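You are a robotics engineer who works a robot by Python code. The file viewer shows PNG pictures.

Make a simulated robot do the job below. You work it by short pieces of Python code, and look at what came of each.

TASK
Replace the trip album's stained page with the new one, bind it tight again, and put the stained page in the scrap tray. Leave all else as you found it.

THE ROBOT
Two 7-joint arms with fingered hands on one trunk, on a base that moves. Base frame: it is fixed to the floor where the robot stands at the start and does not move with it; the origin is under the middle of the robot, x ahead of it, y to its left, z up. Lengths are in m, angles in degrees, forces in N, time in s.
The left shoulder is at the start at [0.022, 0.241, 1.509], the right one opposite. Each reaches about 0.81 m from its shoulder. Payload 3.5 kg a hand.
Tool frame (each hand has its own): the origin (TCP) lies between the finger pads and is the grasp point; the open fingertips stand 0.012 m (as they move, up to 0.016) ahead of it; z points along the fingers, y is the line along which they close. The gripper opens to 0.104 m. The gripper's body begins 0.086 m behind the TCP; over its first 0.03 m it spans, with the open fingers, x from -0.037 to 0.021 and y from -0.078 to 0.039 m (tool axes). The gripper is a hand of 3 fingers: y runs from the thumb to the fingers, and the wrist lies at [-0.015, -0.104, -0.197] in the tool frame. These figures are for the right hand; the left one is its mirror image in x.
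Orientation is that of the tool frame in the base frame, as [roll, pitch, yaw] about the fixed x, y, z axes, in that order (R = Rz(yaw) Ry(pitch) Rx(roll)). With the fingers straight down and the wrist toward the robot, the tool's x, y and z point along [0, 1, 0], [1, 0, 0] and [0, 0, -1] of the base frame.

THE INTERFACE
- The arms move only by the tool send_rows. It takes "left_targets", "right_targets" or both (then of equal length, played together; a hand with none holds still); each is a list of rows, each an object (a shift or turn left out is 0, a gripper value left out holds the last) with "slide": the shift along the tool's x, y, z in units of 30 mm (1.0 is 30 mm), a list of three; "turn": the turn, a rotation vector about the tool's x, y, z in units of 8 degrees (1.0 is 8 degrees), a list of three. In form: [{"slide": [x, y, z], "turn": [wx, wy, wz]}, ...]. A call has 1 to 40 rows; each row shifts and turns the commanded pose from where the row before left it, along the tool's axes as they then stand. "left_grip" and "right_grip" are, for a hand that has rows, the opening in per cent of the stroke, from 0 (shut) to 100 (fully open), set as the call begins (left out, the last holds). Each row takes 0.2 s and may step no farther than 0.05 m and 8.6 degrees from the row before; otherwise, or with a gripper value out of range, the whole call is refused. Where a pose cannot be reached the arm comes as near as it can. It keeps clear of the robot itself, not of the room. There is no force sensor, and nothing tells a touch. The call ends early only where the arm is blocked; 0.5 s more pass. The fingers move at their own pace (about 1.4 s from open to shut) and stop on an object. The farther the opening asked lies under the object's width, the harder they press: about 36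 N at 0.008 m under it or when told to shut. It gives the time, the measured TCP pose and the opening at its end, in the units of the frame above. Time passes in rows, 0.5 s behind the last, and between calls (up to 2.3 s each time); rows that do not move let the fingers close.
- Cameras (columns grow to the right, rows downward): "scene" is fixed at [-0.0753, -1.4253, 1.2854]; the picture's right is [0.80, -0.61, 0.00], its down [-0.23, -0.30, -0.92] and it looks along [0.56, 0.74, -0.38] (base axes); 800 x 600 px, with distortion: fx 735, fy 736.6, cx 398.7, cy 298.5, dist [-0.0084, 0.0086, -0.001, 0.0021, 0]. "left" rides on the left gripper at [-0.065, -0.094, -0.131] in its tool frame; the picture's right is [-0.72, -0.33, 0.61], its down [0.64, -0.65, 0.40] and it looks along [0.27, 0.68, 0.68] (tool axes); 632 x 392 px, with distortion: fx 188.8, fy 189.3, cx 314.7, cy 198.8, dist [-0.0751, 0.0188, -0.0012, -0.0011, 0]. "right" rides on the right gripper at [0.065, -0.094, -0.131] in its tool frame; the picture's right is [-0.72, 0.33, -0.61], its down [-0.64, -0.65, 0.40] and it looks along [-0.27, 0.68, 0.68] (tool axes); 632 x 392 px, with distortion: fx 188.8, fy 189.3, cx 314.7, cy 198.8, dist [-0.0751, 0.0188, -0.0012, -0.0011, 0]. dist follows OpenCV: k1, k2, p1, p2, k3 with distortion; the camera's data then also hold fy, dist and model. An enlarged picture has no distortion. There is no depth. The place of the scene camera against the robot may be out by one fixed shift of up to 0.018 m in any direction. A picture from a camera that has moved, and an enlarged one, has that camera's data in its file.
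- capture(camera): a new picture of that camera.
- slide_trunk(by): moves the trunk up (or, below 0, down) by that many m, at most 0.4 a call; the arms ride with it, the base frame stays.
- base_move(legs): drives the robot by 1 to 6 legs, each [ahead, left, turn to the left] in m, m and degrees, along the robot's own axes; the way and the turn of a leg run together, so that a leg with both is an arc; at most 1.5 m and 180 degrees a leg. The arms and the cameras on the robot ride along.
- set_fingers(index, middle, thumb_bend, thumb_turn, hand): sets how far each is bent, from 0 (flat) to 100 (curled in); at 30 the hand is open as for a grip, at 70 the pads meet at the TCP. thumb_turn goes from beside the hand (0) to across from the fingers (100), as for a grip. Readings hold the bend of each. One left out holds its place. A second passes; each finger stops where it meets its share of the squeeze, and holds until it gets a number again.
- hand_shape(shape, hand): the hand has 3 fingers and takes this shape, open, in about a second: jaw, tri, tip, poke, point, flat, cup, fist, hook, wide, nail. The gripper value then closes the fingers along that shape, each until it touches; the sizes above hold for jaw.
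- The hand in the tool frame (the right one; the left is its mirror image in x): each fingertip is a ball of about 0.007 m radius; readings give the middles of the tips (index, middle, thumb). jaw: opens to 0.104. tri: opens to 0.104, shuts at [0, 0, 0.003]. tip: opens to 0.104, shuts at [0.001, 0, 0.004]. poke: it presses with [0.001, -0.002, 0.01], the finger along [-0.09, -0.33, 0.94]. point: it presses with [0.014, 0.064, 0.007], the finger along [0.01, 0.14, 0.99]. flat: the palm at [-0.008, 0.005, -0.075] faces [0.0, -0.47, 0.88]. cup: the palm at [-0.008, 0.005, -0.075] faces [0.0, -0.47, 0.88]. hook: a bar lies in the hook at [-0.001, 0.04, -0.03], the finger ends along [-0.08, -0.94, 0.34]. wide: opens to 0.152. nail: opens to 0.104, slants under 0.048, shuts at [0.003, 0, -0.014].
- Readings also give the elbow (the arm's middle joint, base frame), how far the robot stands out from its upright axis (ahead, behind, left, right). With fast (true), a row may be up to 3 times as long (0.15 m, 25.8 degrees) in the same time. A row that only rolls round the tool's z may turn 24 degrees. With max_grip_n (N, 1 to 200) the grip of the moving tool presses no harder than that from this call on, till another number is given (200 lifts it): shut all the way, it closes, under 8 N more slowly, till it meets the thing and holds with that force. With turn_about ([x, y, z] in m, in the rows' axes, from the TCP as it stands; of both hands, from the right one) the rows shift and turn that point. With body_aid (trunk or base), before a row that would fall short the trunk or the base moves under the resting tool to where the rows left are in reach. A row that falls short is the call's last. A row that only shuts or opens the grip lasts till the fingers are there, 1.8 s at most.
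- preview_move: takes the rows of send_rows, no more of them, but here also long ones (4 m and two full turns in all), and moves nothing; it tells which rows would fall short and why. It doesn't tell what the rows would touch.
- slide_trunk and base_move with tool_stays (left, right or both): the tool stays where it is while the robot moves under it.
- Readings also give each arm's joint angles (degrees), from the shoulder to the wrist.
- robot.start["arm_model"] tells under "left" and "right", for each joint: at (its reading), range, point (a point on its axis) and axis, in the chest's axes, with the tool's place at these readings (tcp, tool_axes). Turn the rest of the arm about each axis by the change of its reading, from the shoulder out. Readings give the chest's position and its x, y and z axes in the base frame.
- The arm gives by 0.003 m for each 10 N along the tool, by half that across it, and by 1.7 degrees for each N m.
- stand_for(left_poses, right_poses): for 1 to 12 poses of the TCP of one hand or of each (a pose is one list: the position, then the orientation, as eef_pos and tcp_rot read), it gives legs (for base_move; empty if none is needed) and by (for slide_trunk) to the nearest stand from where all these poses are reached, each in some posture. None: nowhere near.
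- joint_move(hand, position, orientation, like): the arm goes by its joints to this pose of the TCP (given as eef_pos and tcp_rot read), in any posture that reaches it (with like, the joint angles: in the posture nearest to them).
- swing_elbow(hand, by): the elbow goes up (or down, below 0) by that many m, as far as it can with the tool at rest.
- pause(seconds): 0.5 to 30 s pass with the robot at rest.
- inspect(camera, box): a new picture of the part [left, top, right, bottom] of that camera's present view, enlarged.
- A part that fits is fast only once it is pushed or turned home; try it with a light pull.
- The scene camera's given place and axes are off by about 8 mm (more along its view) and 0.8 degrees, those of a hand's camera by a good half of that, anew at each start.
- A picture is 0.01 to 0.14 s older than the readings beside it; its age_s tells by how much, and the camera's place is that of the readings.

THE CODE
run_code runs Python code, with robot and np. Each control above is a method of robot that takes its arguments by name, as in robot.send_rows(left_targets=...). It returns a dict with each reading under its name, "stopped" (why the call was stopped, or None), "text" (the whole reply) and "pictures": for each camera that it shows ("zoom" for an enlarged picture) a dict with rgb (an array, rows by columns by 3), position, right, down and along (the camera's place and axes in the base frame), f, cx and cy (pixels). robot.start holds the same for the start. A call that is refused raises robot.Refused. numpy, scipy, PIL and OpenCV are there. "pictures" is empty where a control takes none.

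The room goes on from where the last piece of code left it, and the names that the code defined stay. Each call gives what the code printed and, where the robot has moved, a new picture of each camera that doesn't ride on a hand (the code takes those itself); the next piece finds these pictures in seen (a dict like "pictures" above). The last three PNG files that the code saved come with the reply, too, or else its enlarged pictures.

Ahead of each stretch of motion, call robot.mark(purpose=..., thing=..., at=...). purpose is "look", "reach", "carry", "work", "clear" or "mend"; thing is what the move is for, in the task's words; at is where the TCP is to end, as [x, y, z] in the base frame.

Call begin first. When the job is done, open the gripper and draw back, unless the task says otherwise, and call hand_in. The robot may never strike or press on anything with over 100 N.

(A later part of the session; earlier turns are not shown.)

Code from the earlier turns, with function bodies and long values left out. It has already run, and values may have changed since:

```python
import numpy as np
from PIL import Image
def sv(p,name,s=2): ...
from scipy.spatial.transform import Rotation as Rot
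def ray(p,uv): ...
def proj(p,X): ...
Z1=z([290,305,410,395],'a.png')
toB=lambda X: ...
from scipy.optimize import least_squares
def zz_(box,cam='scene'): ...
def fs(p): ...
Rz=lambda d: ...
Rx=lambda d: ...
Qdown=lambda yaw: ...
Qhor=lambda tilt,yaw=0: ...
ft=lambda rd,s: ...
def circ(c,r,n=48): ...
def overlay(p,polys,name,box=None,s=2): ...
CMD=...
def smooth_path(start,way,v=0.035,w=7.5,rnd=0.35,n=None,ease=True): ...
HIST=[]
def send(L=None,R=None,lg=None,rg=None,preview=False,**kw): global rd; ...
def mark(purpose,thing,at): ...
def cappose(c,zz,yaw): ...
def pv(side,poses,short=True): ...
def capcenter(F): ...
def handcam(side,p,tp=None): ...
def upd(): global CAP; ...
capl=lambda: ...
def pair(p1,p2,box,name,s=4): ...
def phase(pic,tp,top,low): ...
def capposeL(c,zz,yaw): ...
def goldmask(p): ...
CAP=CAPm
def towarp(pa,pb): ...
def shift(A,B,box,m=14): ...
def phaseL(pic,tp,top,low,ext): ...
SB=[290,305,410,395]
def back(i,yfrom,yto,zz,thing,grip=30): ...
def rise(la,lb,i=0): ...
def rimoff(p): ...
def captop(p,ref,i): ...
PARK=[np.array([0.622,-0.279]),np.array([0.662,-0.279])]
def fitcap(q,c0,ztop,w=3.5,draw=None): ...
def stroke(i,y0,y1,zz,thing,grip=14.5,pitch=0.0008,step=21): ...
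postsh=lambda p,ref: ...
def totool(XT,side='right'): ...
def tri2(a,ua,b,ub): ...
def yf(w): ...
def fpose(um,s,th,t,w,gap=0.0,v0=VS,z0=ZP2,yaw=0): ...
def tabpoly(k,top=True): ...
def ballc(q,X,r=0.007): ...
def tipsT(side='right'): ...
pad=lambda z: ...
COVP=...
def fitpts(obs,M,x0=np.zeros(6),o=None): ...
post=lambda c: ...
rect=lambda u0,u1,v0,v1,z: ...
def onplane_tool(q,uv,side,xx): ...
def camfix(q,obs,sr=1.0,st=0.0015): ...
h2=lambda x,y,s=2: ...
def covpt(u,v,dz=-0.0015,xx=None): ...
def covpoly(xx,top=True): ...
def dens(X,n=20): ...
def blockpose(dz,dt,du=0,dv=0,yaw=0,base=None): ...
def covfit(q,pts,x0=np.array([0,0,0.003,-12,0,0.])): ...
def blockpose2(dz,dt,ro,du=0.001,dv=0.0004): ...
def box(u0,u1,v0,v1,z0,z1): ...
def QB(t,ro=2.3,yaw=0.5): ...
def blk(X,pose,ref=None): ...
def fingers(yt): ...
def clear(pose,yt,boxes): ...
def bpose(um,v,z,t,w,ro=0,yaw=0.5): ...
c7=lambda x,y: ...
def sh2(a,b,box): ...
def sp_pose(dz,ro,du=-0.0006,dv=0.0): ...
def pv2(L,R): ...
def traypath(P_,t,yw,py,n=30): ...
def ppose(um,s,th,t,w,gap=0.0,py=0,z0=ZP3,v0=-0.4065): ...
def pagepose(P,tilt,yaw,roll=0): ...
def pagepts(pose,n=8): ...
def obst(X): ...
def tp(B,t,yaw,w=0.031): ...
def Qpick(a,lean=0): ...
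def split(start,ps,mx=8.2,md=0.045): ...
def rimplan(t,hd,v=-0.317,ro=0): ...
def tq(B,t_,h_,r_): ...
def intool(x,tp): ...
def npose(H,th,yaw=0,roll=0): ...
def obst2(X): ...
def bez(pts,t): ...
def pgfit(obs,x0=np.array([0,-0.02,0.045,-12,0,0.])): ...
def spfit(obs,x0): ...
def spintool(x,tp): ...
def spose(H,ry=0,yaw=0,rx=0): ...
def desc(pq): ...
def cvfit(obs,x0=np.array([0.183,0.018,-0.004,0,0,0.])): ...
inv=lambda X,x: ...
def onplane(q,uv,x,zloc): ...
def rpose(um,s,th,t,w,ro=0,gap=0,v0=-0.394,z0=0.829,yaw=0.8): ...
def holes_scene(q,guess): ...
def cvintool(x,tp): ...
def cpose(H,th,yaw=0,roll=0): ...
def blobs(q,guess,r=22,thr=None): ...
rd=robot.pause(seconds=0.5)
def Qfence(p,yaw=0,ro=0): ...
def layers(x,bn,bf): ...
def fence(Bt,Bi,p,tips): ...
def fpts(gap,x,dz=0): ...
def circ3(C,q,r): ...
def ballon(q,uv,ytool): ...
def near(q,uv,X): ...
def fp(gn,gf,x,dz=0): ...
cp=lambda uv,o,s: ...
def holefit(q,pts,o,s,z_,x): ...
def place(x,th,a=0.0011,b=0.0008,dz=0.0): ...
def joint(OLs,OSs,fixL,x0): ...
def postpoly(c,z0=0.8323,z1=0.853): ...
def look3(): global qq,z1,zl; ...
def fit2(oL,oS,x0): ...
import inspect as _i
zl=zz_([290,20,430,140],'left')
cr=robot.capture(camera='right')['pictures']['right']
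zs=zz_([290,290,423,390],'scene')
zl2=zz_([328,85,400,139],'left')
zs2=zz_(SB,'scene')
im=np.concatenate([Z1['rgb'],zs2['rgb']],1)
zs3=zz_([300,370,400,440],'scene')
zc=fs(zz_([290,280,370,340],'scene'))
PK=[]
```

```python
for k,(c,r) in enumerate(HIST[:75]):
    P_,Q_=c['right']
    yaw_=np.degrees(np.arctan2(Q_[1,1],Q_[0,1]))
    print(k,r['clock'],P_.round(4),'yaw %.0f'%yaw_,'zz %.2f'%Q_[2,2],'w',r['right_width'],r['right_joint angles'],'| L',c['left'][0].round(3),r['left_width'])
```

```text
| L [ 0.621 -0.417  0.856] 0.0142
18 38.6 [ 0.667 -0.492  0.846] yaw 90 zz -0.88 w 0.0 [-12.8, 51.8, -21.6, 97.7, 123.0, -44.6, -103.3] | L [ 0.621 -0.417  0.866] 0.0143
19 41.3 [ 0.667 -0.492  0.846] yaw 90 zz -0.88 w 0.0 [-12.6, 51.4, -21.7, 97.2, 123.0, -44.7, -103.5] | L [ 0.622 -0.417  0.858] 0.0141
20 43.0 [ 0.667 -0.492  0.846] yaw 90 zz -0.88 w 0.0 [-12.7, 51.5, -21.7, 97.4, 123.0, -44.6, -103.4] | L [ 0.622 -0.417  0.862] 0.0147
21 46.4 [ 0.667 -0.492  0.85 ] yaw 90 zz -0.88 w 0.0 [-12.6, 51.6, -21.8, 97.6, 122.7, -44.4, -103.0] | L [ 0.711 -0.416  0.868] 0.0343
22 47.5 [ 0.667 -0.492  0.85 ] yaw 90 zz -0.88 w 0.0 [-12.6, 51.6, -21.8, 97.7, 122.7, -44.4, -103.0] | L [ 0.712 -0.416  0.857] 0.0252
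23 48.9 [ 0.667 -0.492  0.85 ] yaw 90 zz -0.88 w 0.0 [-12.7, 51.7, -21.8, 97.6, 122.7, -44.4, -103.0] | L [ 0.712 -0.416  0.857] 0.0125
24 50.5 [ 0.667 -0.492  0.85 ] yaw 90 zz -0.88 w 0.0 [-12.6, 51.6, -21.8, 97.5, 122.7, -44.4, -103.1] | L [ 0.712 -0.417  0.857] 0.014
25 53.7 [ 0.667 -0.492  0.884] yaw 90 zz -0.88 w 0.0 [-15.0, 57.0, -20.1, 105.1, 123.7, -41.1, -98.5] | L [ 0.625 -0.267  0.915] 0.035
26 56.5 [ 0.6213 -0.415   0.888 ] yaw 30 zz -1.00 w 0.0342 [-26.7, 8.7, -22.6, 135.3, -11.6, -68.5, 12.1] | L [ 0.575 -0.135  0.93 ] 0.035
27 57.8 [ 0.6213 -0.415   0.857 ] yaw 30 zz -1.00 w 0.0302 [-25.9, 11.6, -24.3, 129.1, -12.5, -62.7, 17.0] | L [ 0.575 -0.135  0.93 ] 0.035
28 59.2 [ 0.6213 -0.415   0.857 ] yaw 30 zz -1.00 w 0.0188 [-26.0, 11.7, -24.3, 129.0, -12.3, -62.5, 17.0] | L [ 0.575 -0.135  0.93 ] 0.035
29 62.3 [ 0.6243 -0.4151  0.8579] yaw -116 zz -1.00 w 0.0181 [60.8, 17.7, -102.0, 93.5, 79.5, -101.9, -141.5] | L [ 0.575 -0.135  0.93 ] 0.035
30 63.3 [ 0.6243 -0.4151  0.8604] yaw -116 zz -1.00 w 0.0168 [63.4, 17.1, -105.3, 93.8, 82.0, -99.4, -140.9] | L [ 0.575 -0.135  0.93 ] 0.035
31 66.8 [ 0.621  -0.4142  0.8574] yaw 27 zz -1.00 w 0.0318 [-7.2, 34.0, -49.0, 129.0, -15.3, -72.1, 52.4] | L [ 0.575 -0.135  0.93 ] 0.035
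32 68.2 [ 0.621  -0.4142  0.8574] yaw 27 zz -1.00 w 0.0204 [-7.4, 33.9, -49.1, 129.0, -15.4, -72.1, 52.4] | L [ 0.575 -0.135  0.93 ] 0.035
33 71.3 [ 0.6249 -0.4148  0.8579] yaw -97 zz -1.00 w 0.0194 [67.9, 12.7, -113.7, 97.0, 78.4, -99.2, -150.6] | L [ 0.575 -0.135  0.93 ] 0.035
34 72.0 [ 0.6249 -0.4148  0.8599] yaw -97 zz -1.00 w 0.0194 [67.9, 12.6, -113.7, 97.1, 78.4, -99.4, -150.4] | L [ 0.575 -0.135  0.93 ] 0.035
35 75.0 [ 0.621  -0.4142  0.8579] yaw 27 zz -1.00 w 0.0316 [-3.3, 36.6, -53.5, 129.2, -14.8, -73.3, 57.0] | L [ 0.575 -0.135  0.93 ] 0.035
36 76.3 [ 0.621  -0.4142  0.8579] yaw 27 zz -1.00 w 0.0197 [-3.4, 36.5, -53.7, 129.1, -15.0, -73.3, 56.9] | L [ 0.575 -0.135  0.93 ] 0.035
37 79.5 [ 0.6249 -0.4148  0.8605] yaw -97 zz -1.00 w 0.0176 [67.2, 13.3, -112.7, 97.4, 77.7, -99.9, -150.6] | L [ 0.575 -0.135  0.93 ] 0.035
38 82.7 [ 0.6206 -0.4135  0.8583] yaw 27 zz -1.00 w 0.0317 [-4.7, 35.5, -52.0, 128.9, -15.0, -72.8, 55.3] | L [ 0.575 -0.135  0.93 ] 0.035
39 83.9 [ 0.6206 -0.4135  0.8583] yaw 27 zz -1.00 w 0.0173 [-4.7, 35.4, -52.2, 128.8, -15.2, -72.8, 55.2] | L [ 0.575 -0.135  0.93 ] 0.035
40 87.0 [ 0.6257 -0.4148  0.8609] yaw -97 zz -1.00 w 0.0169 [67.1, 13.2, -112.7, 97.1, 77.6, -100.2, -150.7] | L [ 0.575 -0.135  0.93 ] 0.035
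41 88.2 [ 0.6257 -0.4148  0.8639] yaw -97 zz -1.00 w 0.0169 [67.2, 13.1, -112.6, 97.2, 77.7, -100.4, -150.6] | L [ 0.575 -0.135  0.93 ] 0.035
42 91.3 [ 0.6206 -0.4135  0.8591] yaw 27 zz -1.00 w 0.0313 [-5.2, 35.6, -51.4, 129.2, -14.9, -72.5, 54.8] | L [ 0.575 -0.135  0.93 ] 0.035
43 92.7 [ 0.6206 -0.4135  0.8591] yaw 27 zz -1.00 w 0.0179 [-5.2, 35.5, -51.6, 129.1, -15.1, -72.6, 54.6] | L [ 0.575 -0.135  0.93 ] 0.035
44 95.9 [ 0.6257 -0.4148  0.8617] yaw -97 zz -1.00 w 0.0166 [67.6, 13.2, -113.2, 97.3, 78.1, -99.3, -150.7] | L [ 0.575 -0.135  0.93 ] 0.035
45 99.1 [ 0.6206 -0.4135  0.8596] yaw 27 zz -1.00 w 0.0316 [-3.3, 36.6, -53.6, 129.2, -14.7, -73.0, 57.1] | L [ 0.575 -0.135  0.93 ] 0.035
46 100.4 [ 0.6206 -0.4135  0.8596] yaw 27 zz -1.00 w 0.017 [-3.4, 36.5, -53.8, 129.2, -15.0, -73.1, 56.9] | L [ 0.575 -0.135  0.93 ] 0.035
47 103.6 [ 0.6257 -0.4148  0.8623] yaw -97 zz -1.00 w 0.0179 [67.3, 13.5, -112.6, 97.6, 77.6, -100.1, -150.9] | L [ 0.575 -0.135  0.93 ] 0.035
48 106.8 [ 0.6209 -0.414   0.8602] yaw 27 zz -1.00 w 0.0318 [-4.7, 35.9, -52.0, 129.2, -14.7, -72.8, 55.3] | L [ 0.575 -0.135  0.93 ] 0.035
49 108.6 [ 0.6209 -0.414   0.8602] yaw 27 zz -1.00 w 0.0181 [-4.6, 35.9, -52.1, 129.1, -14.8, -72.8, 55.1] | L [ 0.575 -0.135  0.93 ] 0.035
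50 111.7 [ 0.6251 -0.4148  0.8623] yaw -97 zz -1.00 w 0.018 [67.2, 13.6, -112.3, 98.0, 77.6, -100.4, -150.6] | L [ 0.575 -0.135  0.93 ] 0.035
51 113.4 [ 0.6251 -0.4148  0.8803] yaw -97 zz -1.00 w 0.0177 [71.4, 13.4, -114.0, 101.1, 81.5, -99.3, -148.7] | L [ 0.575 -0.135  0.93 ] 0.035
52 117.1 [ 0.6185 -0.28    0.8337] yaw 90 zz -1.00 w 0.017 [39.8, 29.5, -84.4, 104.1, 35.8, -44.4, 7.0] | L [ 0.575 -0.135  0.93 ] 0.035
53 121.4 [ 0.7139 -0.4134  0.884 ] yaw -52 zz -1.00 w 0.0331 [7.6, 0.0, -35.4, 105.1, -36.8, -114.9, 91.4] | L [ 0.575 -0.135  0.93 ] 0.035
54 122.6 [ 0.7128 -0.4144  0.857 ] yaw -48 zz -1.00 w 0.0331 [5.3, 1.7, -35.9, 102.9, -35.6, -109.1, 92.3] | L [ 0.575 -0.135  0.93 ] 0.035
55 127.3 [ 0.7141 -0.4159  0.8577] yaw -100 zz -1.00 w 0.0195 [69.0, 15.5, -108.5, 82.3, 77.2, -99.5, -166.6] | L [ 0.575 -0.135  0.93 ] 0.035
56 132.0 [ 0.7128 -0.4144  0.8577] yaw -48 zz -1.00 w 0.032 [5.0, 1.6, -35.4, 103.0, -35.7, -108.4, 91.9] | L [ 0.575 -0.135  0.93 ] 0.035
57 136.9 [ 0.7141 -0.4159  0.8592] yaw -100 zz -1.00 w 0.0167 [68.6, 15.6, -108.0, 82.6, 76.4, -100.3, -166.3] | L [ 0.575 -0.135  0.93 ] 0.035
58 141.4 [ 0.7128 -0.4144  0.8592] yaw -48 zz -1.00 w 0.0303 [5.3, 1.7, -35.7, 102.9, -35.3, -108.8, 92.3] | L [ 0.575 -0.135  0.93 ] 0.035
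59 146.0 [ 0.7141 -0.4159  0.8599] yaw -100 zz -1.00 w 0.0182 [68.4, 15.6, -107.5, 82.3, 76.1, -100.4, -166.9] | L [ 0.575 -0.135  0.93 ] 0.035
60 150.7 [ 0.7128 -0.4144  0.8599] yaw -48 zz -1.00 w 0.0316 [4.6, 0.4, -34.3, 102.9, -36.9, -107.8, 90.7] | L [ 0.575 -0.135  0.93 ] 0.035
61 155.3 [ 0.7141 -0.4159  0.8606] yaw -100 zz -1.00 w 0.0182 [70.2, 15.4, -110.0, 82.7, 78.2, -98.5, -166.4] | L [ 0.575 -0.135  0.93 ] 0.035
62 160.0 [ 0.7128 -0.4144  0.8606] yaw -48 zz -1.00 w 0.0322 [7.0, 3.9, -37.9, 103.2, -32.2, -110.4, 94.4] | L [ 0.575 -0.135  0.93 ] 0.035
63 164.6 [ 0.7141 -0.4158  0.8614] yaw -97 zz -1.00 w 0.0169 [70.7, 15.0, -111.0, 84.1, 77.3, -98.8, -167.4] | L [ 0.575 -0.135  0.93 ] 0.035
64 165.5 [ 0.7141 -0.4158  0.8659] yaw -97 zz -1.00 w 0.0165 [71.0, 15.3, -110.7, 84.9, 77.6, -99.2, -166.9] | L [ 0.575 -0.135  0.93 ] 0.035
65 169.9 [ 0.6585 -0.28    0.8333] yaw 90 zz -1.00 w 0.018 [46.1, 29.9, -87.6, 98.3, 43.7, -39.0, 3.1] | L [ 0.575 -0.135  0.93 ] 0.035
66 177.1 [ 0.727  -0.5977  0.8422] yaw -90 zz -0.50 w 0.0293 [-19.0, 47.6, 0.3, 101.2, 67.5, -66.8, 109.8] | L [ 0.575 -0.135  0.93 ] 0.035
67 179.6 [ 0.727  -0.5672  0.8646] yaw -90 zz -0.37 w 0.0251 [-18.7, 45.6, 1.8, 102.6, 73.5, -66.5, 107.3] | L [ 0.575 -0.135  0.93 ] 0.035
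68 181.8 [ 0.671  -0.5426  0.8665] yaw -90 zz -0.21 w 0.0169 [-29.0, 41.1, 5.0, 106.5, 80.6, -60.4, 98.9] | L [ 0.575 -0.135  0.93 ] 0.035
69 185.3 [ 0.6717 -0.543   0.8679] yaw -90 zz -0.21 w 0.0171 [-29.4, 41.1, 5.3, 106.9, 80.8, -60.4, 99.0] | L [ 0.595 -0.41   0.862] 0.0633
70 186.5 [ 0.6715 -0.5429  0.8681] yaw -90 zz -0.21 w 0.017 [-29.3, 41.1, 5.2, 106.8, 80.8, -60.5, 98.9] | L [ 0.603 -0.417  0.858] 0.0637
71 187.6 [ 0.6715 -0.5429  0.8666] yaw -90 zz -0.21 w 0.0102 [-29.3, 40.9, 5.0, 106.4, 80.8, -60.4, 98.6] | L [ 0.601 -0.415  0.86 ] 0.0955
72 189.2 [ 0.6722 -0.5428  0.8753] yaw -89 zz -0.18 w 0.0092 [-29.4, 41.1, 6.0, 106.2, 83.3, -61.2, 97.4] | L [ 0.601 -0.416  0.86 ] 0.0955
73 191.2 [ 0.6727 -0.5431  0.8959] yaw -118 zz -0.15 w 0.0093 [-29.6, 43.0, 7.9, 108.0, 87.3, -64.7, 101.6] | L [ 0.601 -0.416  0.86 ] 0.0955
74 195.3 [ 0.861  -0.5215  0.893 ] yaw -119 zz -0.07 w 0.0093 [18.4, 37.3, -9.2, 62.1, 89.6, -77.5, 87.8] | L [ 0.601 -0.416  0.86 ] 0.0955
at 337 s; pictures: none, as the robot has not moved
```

```python
PK0=np.array([0.6228,-0.2785]); PK1=np.array([0.6632,-0.278])
g0=cappose(PK0,0.8337,90)
Qa=Rz(25)@Qhor(58,90) if False else None
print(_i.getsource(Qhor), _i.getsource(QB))
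st=CMD['right']
def Qt(yaw,lean): # tool down, heading yaw, leaned back like the present pose
    return Rz(yaw+90)@Rx(lean)@Qdown(-90)
print(np.degrees(Rot.from_matrix(Qt(-90,51).T@st[1]).magnitude()))
way=[((0.676,-0.600,0.893),Qt(-80,40)),((0.715,-0.51,0.925),Qt(-25,8)),((0.675,-0.37,0.915),Qt(45,0)),((g0[0][0]+.002,g0[0][1]-.004,0.872),Qdown(88)),g0]
pa=smooth_path(st,way,v=0.035,w=7.8,rnd=0.4)
pa=split(st,pa,mx=8.5); print(len(pa))
print(pv('right',pa))
for P_,Q_ in pa: print(P_.round(4),round(np.degrees(np.arctan2(Q_[1,1],Q_[0,1]))),round(Q_[2,2],2))
```

```text
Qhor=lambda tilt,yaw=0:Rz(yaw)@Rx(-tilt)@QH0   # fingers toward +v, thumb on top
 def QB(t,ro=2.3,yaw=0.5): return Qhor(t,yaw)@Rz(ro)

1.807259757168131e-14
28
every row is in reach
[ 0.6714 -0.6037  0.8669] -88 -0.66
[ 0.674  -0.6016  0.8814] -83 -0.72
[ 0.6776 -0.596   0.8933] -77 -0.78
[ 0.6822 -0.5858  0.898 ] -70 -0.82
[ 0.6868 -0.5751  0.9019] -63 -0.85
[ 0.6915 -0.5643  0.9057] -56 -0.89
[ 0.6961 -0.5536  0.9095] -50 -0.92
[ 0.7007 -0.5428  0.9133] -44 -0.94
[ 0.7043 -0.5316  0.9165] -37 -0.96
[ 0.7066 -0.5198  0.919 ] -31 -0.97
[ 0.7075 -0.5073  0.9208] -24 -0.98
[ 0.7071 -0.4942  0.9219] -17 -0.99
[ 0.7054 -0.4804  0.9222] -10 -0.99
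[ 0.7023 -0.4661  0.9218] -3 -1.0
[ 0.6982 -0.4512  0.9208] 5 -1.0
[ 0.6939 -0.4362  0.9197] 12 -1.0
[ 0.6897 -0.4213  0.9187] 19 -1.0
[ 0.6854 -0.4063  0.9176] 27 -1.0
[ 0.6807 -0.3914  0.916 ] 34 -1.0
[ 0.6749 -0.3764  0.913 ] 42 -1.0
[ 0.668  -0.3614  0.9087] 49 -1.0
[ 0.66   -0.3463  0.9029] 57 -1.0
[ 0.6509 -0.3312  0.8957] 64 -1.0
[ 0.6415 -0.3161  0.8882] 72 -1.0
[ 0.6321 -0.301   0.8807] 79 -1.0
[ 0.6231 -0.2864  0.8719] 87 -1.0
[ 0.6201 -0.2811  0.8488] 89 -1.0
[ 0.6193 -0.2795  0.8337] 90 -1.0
at 337 s; pictures: scene
```

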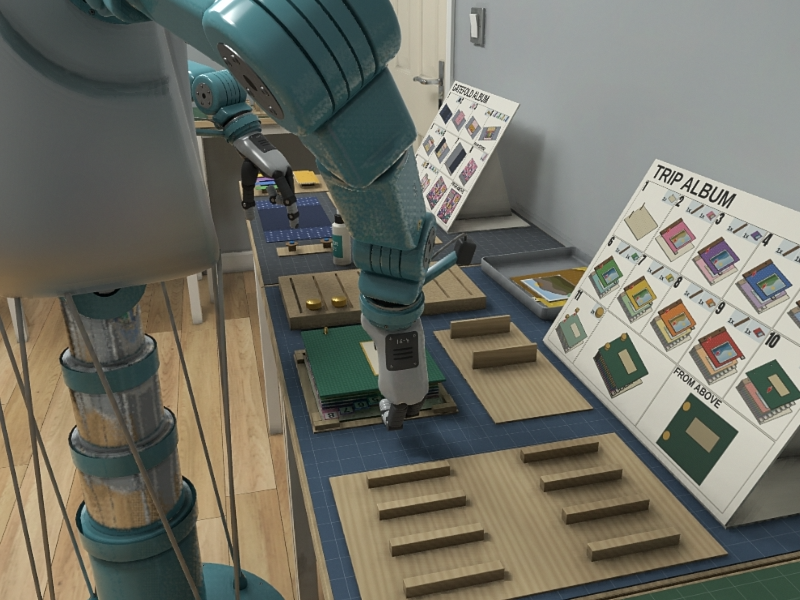

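```python
pa=pa[:-2]+[(g0[0]+[.0012,-.002,.024],Qdown(89.5)),(g0[0]+[0,0,.011],g0[1]),(g0[0]+[0,0,.003],g0[1]),g0]
mark('reach','near screw cap',g0[0]); send(R=pa,rg=36)
zr=zz_([240,130,400,270],'right'); sv(zr,'b.png',1.3)
zs=zz_([280,265,380,340],'scene'); sv(zs,'a.png',1)
print(ft(rd,'right'))
```

```text
right t 343.3 at [ 0.6196 -0.2793  0.8343] err mm [0.3 0.2 0.6] deg [ 0.  -0.2  0.2] w 0.036 q [58.0, 28.0, -107.2, 104.1, 29.9, -34.6, 29.9]
[[ 0.0059  0.0263  0.0034]
 [-0.011   0.0265  0.004 ]
 [ 0.0002 -0.0266  0.0026]]
at 343 s; pictures: scene, b.png, a.png
```

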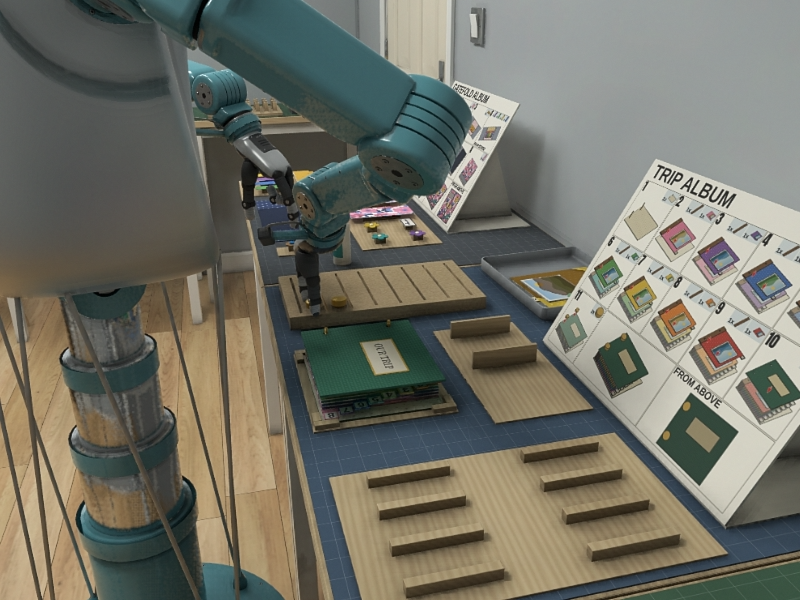

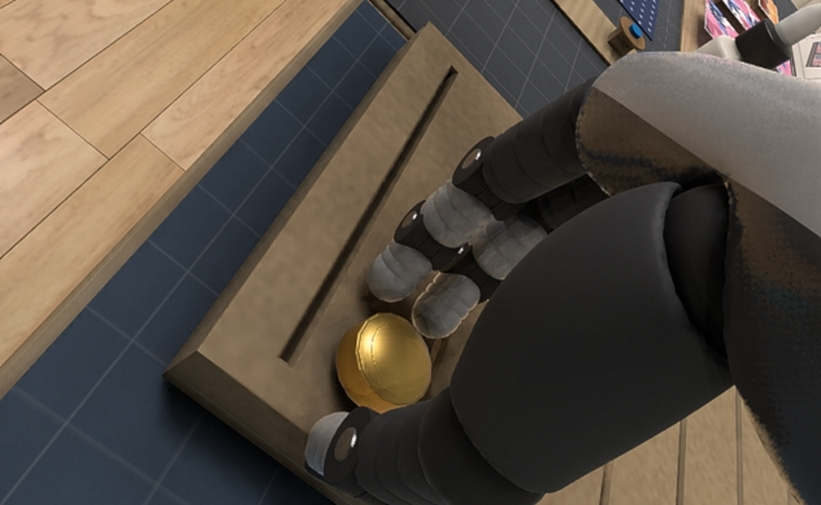

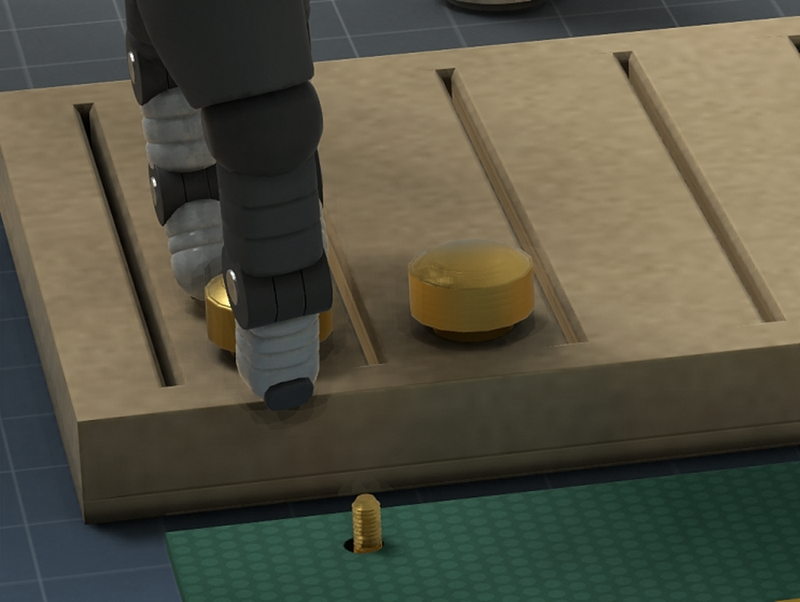

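```python
mark('reach','near screw cap',g0[0]); send(R=[g0]*3,rg=14.5)
print(ft(rd,'right'),capcenter(ft(rd,'right')))
SBN=[296,296,360,344]; SBF=[358,288,422,336]
sN=zz_(SBN); sF_=zz_(SBF)
LBN=[345,78,385,118]; LBF=[318,92,358,132]
lN=zz_(LBN,'left'); lF=zz_(LBF,'left')
Image.fromarray(np.concatenate([sN['rgb'],sF_['rgb']],1)).save('a.png'); print(sN['rgb'].shape,lN['rgb'].shape)
Image.fromarray(np.concatenate([lN['rgb'],lF['rgb']],1)).save('b.png')
zr=zz_([260,170,380,260],'right'); sv(zr,'c.png',1.3)
```

```text
right t 345.1 at [ 0.6196 -0.2794  0.8344] err mm [0.3 0.1 0.7] deg [ 0.  -0.2  0.2] w 0.0171 q [58.0, 28.0, -107.2, 104.1, 29.8, -34.7, 29.9]
[[ 0.0056  0.0135  0.0039]
 [-0.0106  0.0153  0.0042]
 [ 0.0008 -0.0171  0.0028]] [-0.0041  0.0001  0.0096]
(602, 800, 3) (389, 632, 3)
at 345 s; pictures: scene, a.png, b.png, c.png
```

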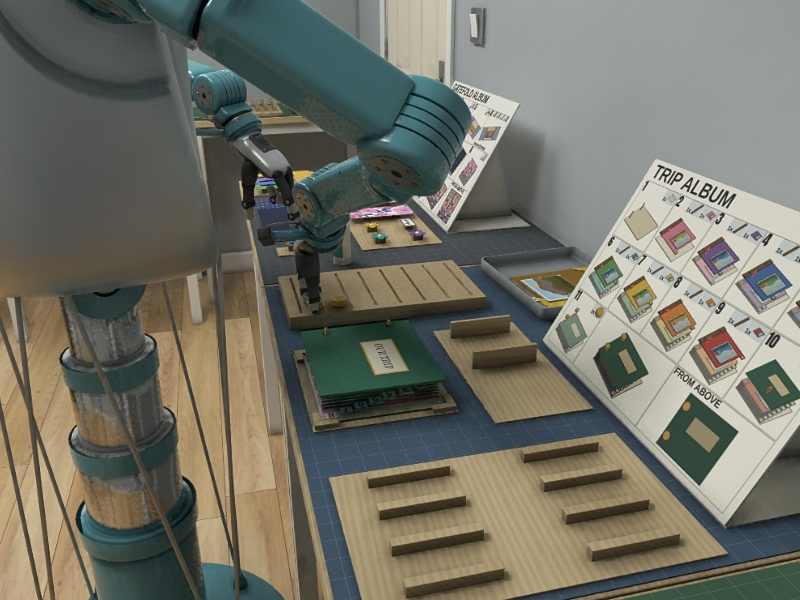

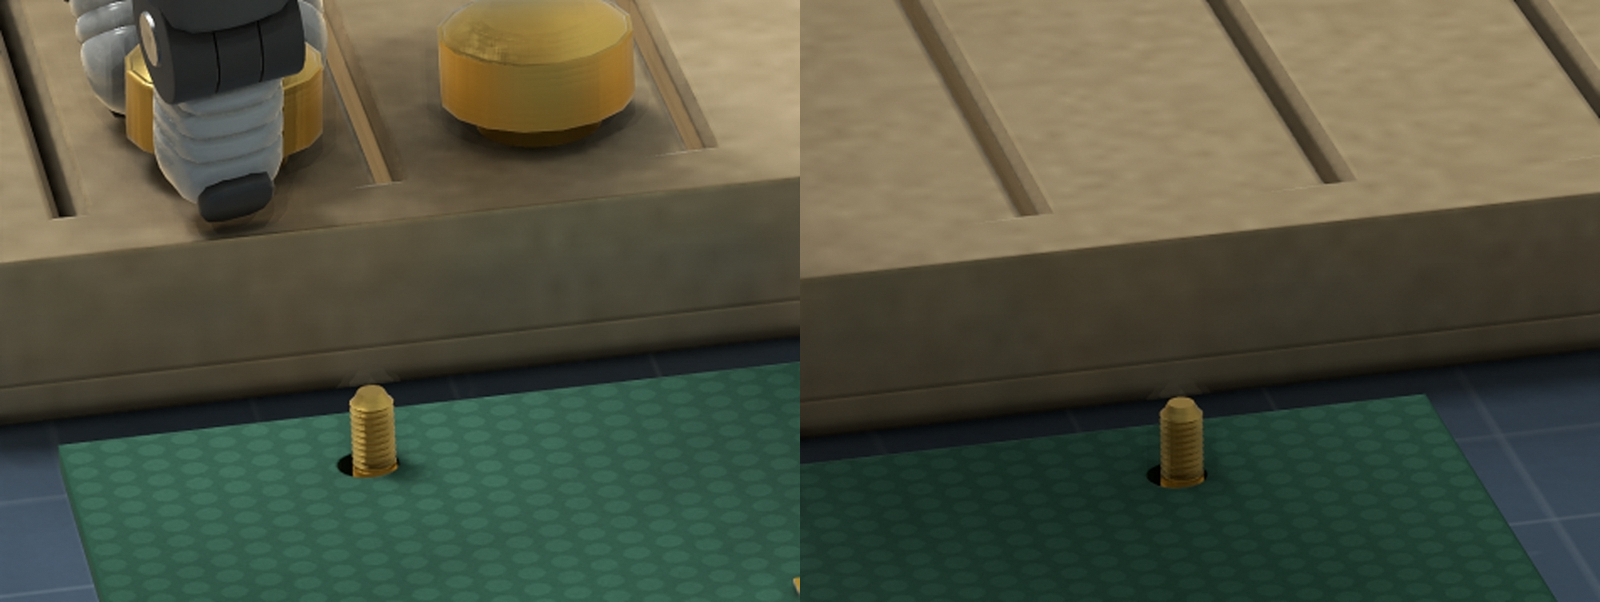

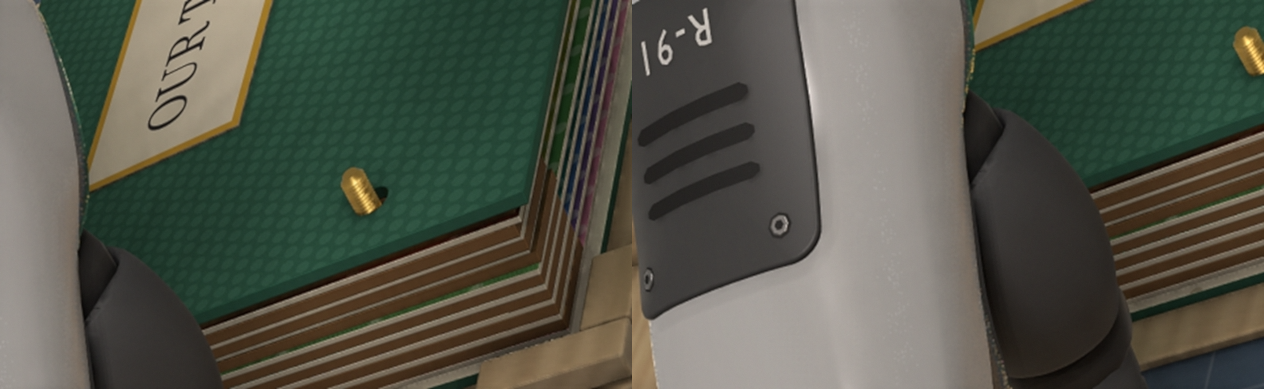

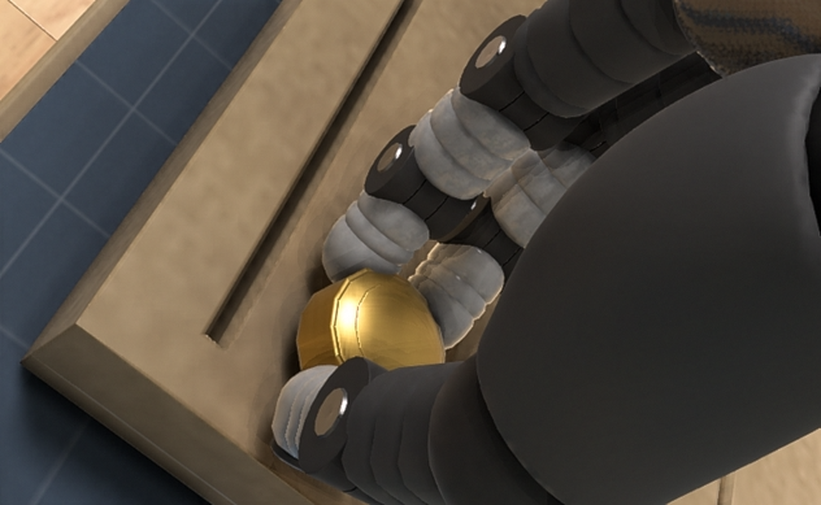

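```python
YW=190
h0=cappose(CAP[0],0.870,YW)
way=[(g0[0]+[0,-.004,.034],Qdown(98)),(cappose([0.6228,-0.375],0.884,160)),h0]
pa=split(CMD['right'],smooth_path(CMD['right'],way,v=0.022,w=7.8,rnd=0.4)); print(len(pa),pv('right',pa))
mark('carry','near screw cap',cappose(CAP[0],0.8605,YW)[0]); send(R=pa)
print(ft(rd,'right'),capcenter(ft(rd,'right')))
s1=zz_(SBN); l1=zz_(LBN,'left'); r1=zz_([260,170,380,260],'right')
sv(s1,'a.png',1.5); sv(l1,'b.png',2); sv(r1,'c.png',1.5)
```

```text
15 every row is in reach
right t 348.7 at [ 0.6252 -0.4197  0.8692] err mm [ 0.8 -0.9 -0.8] deg [0.3 0.1 0. ] w 0.0173 q [78.6, 26.5, -121.3, 96.1, 111.8, -63.5, -114.0]
[[ 0.0069  0.0127  0.0035]
 [-0.0112  0.0136  0.0042]
 [ 0.0008 -0.0171  0.0028]] [-0.0028 -0.0001  0.0091]
at 349 s; pictures: scene, a.png, b.png, c.png
```

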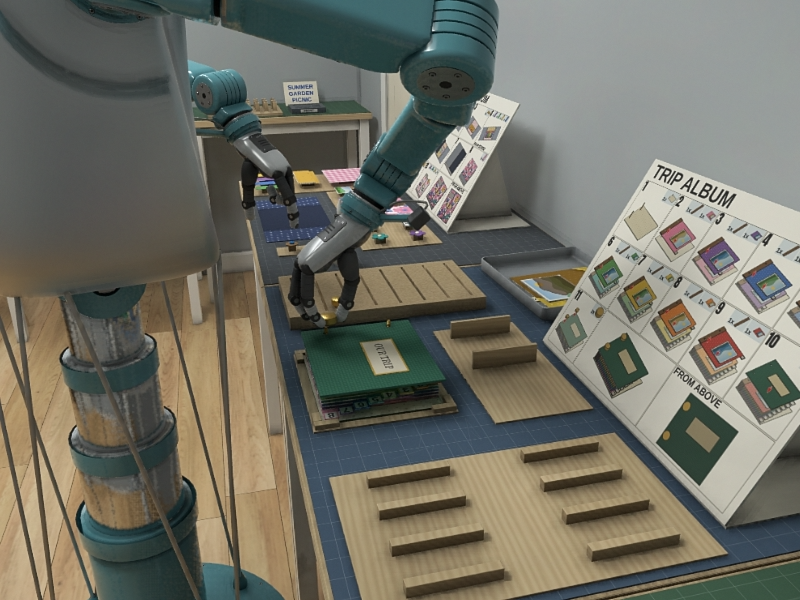

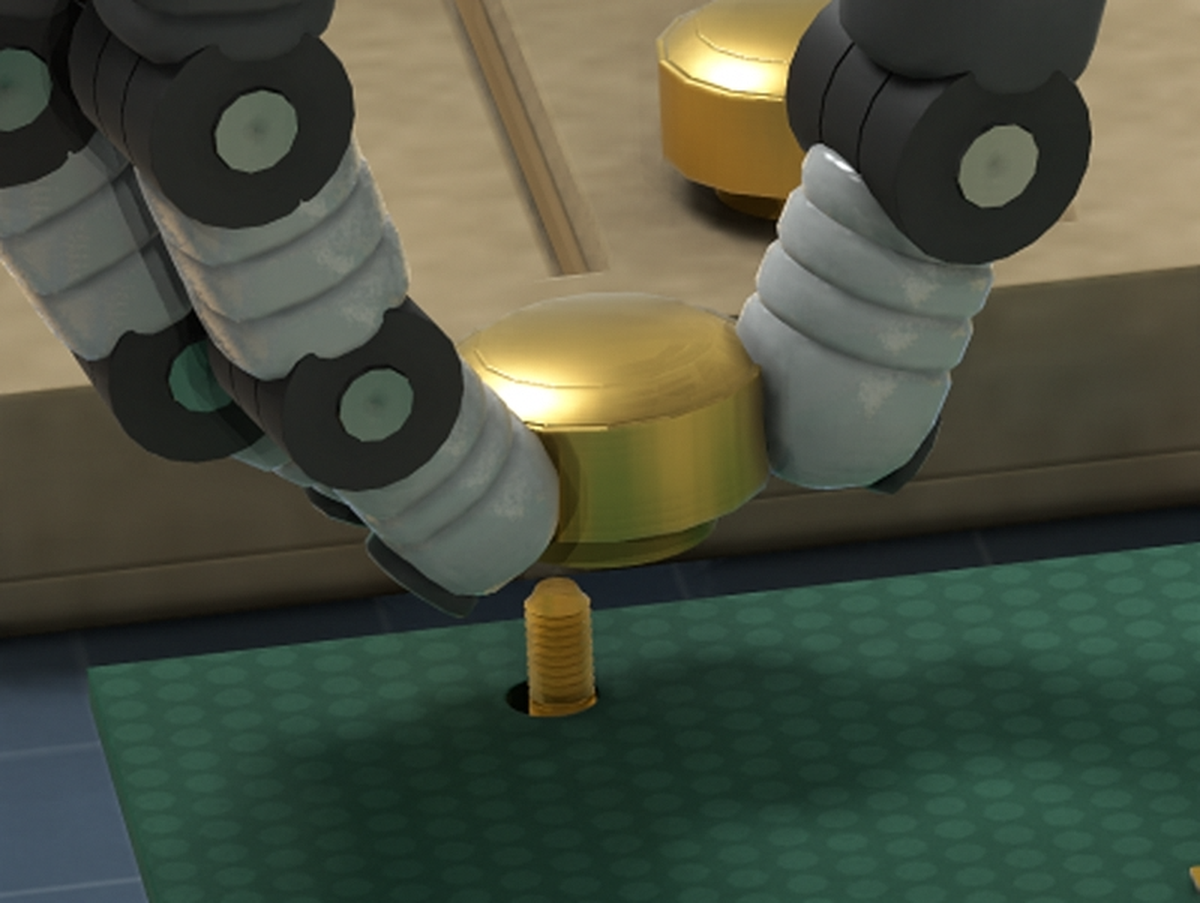

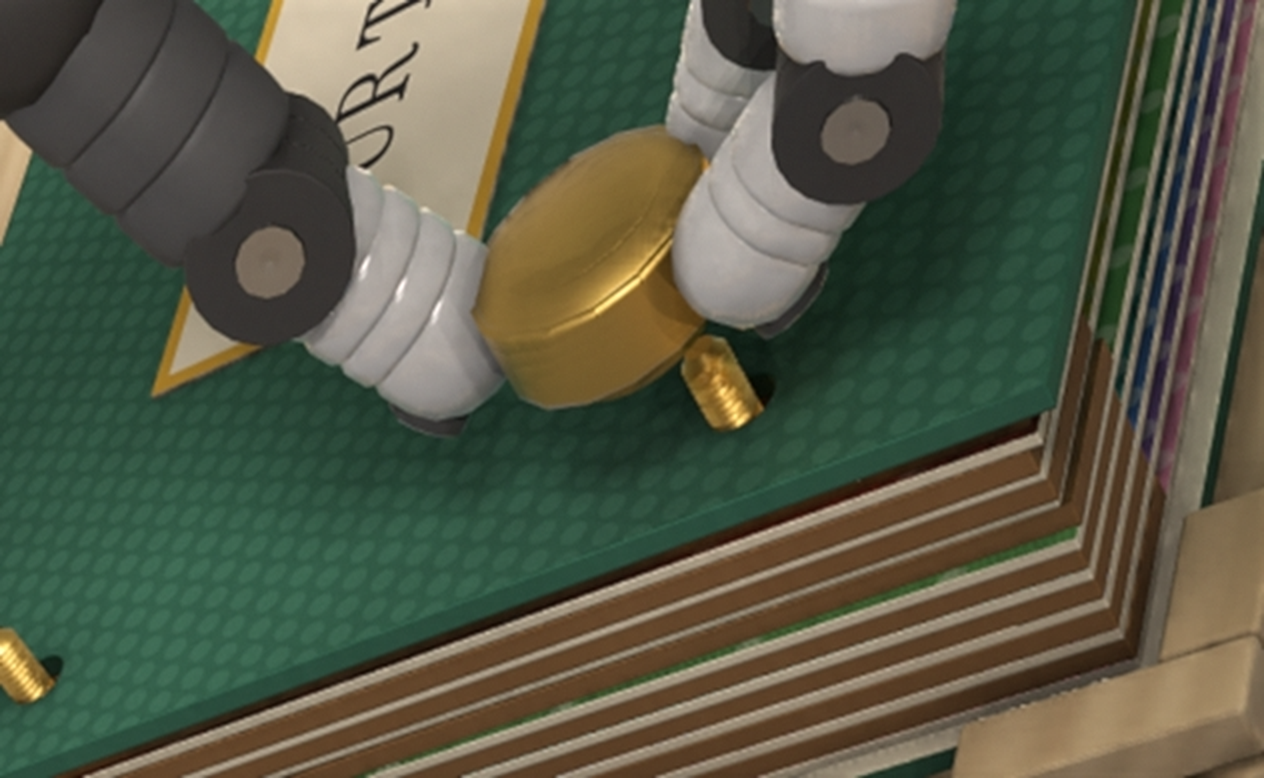

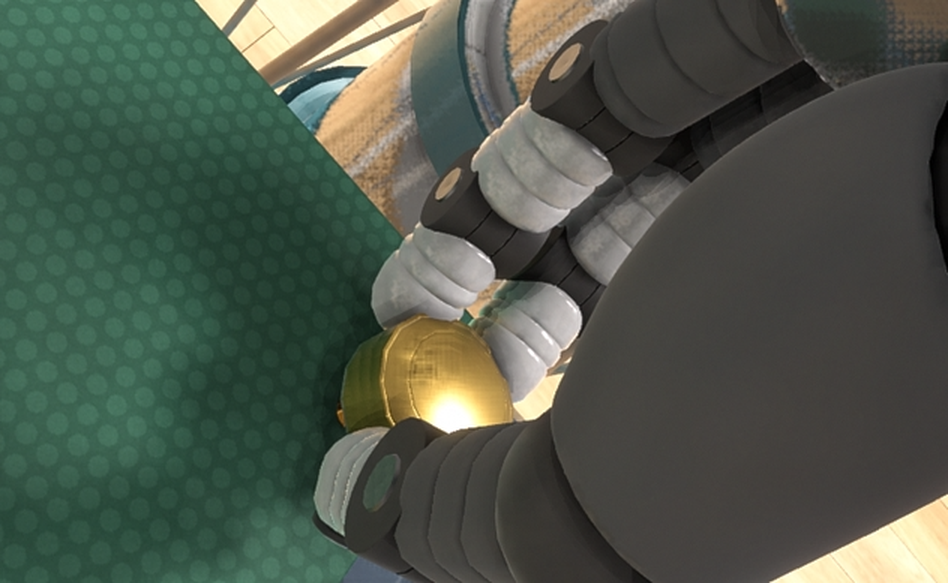

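```python
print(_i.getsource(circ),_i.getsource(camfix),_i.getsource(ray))
def ring(c,r,n=120,tilt=(0,0),dz=0):
    t=np.linspace(0,2*np.pi,n); X=np.c_[r*np.cos(t),r*np.sin(t),np.full(n,dz)]
    return Rot.from_rotvec([tilt[0],tilt[1],0]).apply(X)+c
def cdist(q,X,uv):
    P2=proj(q,np.array([toB(x_) for x_ in X])); a_,b_=P2[:-1],P2[1:]; out=[]
    for u_ in uv:
        d=b_-a_; t=np.clip(((u_-a_)*d).sum(1)/(d*d).sum(1),0,1); e=u_-(a_+t[:,None]*d); k=np.linalg.norm(e,axis=1).argmin()
        out.append(np.sign(d[k,0]*e[k,1]-d[k,1]*e[k,0])*np.linalg.norm(e[k]))
    return np.array(out)
qs=fs(s1); ql=handcam('left',l1)
PNx=np.array([0.6214,-0.4187])
def postlines(c): return [np.array([toB(x_) for x_ in ring(np.r_[c,z_],r_)]) for z_,r_ in((0.853,.0015),(0.852,.0025),(0.8439,.0025))]
a_=overlay(qs,postlines(PNx),None,box=(280,340,480,520),s=4); b_=overlay(ql,postlines(PNx),None,box=(300,130,420,238),s=6.6667)
print(a_.shape,b_.shape)
Image.fromarray(np.concatenate([a_[:720],b_[:720]],1)).save('a.png')
```

```text
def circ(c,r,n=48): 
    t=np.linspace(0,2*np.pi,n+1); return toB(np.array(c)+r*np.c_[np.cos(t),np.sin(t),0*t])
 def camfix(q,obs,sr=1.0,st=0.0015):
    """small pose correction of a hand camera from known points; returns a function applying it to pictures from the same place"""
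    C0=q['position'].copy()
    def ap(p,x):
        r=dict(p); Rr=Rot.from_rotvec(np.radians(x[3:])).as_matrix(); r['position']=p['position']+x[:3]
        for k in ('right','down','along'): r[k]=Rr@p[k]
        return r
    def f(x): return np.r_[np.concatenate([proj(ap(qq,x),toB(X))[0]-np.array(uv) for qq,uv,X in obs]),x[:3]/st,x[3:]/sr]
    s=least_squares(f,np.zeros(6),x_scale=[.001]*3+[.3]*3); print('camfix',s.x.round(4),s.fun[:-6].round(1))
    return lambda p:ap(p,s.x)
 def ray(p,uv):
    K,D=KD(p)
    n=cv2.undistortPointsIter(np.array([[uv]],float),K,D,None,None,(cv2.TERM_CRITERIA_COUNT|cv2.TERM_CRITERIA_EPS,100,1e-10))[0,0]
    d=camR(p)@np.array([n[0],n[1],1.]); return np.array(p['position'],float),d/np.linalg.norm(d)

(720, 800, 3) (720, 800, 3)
at 349 s; pictures: a.png
```

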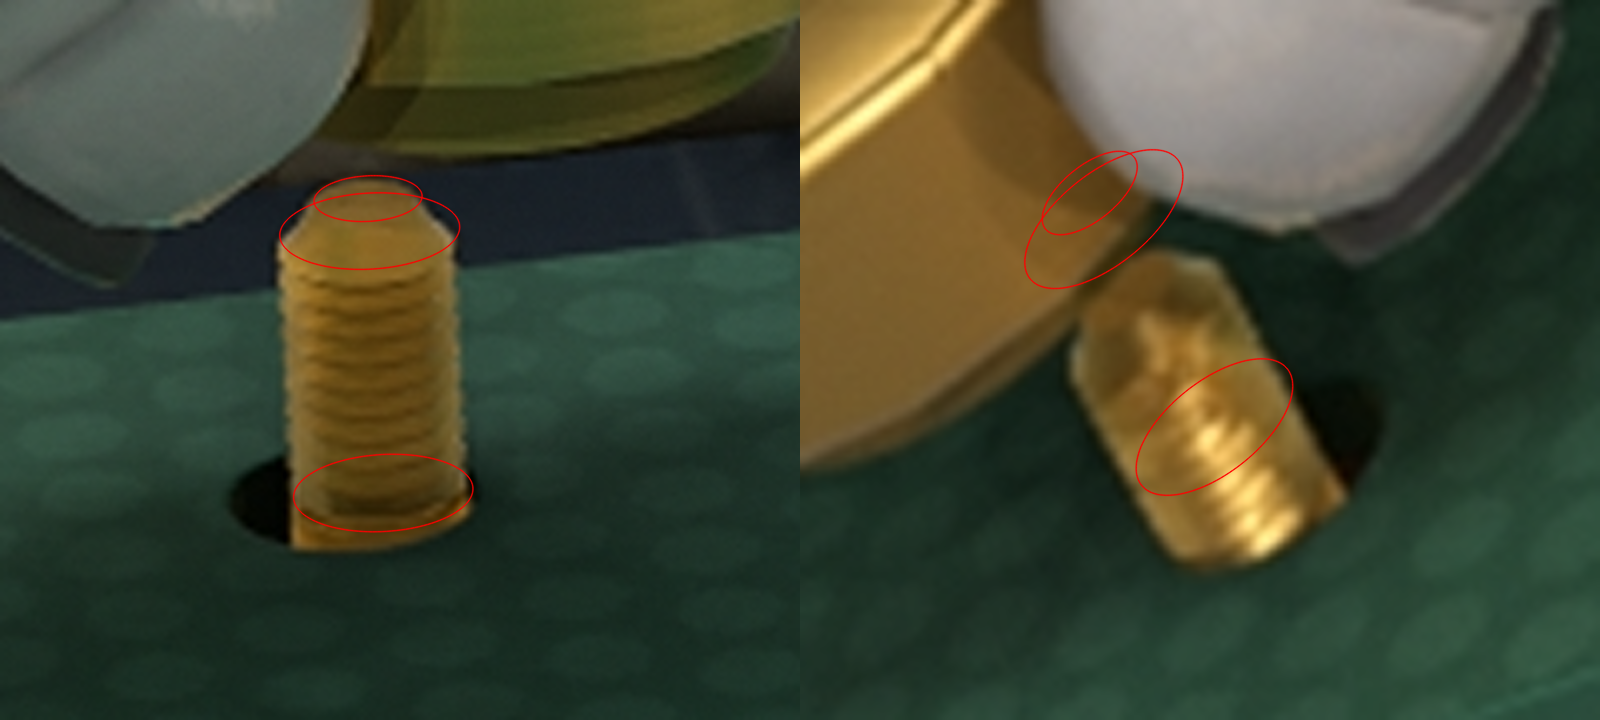

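```python
TIPN=np.r_[PNx,0.853]
fxs=camfix(qs,[(qs,(370.8,390.3),TIPN)],sr=5,st=0.0003); fxl=camfix(ql,[(ql,(353.1,172.7),TIPN)],sr=5,st=0.003)
qs=fxs(qs); ql=fxl(ql)
def hs(pts,s): return np.array([h2(x_,y_,s) for x_,y_ in pts])
obs=[(qs,hs([(535,427),(600,426),(660,419),(705,407),(748,386)],1.5),.0125,.0086),
     (qs,hs([(562,544),(610,543),(660,535),(715,518),(755,496)],1.5),.0125,0),
     (ql,hs([(497,347),(550,334),(610,306),(660,263)],2),.0125,.0086),
     (ql,hs([(522,399),(550,408),(600,402),(660,371),(698,333)],2),.0125,0)]
def capfit(obs,x0,st=2.0):
    f_=lambda x:np.r_[np.concatenate([cdist(q,ring(x[:3],r_,tilt=np.radians(x[3:]),dz=dz),uv) for q,uv,r_,dz in obs]),x[3:]/st]
    s=least_squares(f_,x0,x_scale=[.001]*3+[1,1]); print(s.x.round(4),s.fun.round(1)); return s.x
def capdraw(q,x): return [np.array([toB(y_) for y_ in ring(x[:3],r_,tilt=np.radians(x[3:]),dz=dz)]) for r_,dz in((.0125,0),(.0125,.0086),(.008,-.0038))]
xc=capfit(obs,np.array([0.626,-0.4187,0.861,0,0])); print('offset mm',(xc[:2]-PNx)*1e3)
a_=overlay(qs,capdraw(qs,xc)+postlines(PNx),None,box=(270,170,550,490),s=2.5); b_=overlay(ql,capdraw(ql,xc)+postlines(PNx),None,box=(220,40,400,240),s=4)
Image.fromarray(np.concatenate([a_[:800],b_[:800]],1)).save('a.png')
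```

```text
camfix [ 0.     -0.      0.      0.0048 -0.0053 -0.0044] [ 0. -0.]
camfix [ 0.     -0.      0.     -0.4728 -0.0603  0.0484] [-0. -0.]
[ 0.6264 -0.4181  0.8614 -2.3681 -2.1835] [-1.7 -2.6 -1.7 -1.3 -1.3  3.6  3.4  2.3  0.8 -0.9  3.4 -1.9 -1.4 -1.6 -0.1 -0.5  0.6  1.2 -0.4 -1.2 -1.1]
offset mm [4.9961 0.6121]
at 349 s; pictures: a.png
```

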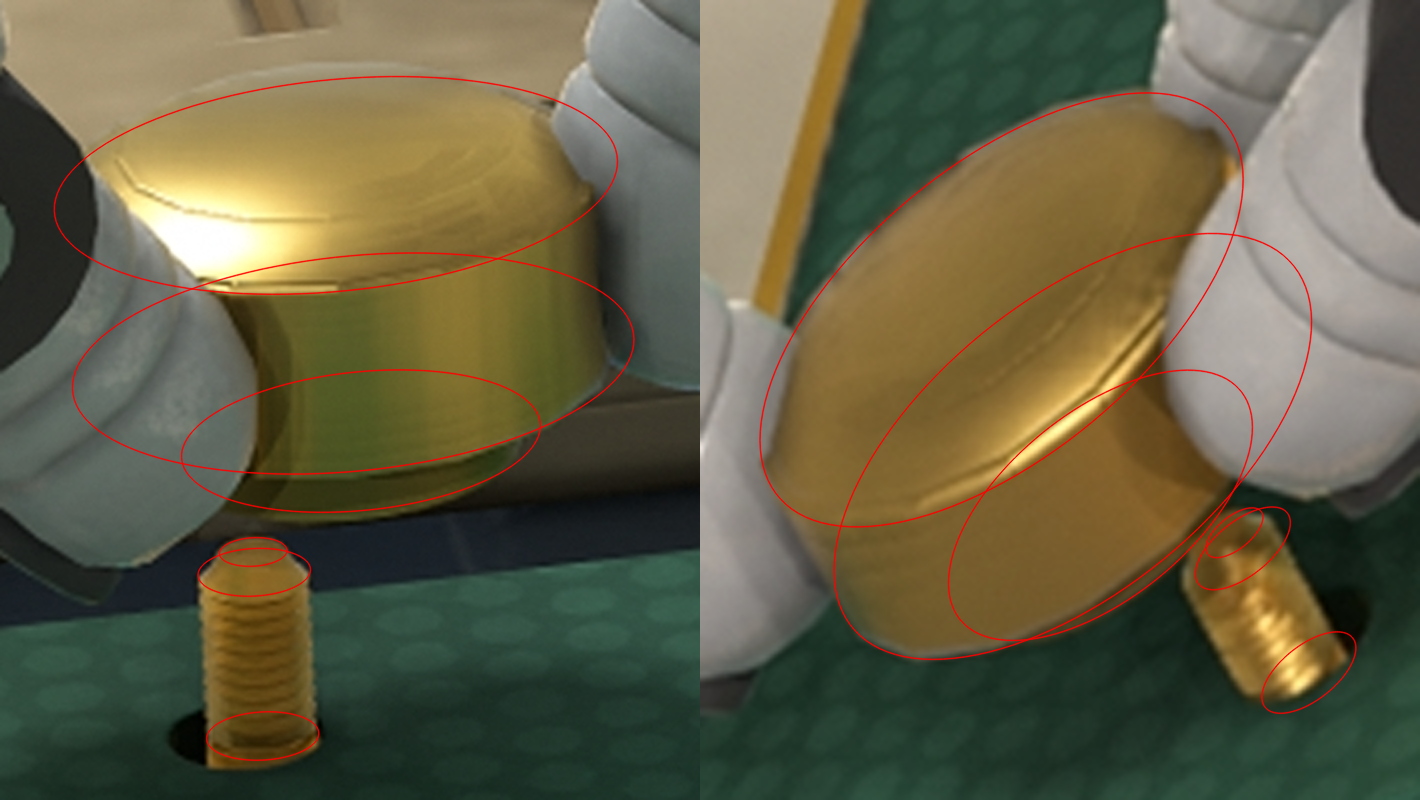

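```python
qZ=fs(Z1)
def capdraw2(c,r,zl_,zh,rn,zn,tilt=(0,0)): return [np.array([toB(y_) for y_ in ring(np.r_[c],r_,tilt=np.radians(tilt),dz=dz)]) for r_,dz in((r,zl_),(r,zh),(rn,zn))]
a_=overlay(qZ,[],None,box=(170,85,310,205),s=6); b_=overlay(qZ,capdraw2([*PNx,0],.012,.8497,.8587,.008,.8450),None,box=(170,85,310,205),s=6)
Image.fromarray(np.concatenate([a_,b_],1)).save('a.png')
```

```text
at 349 s; pictures: a.png
```

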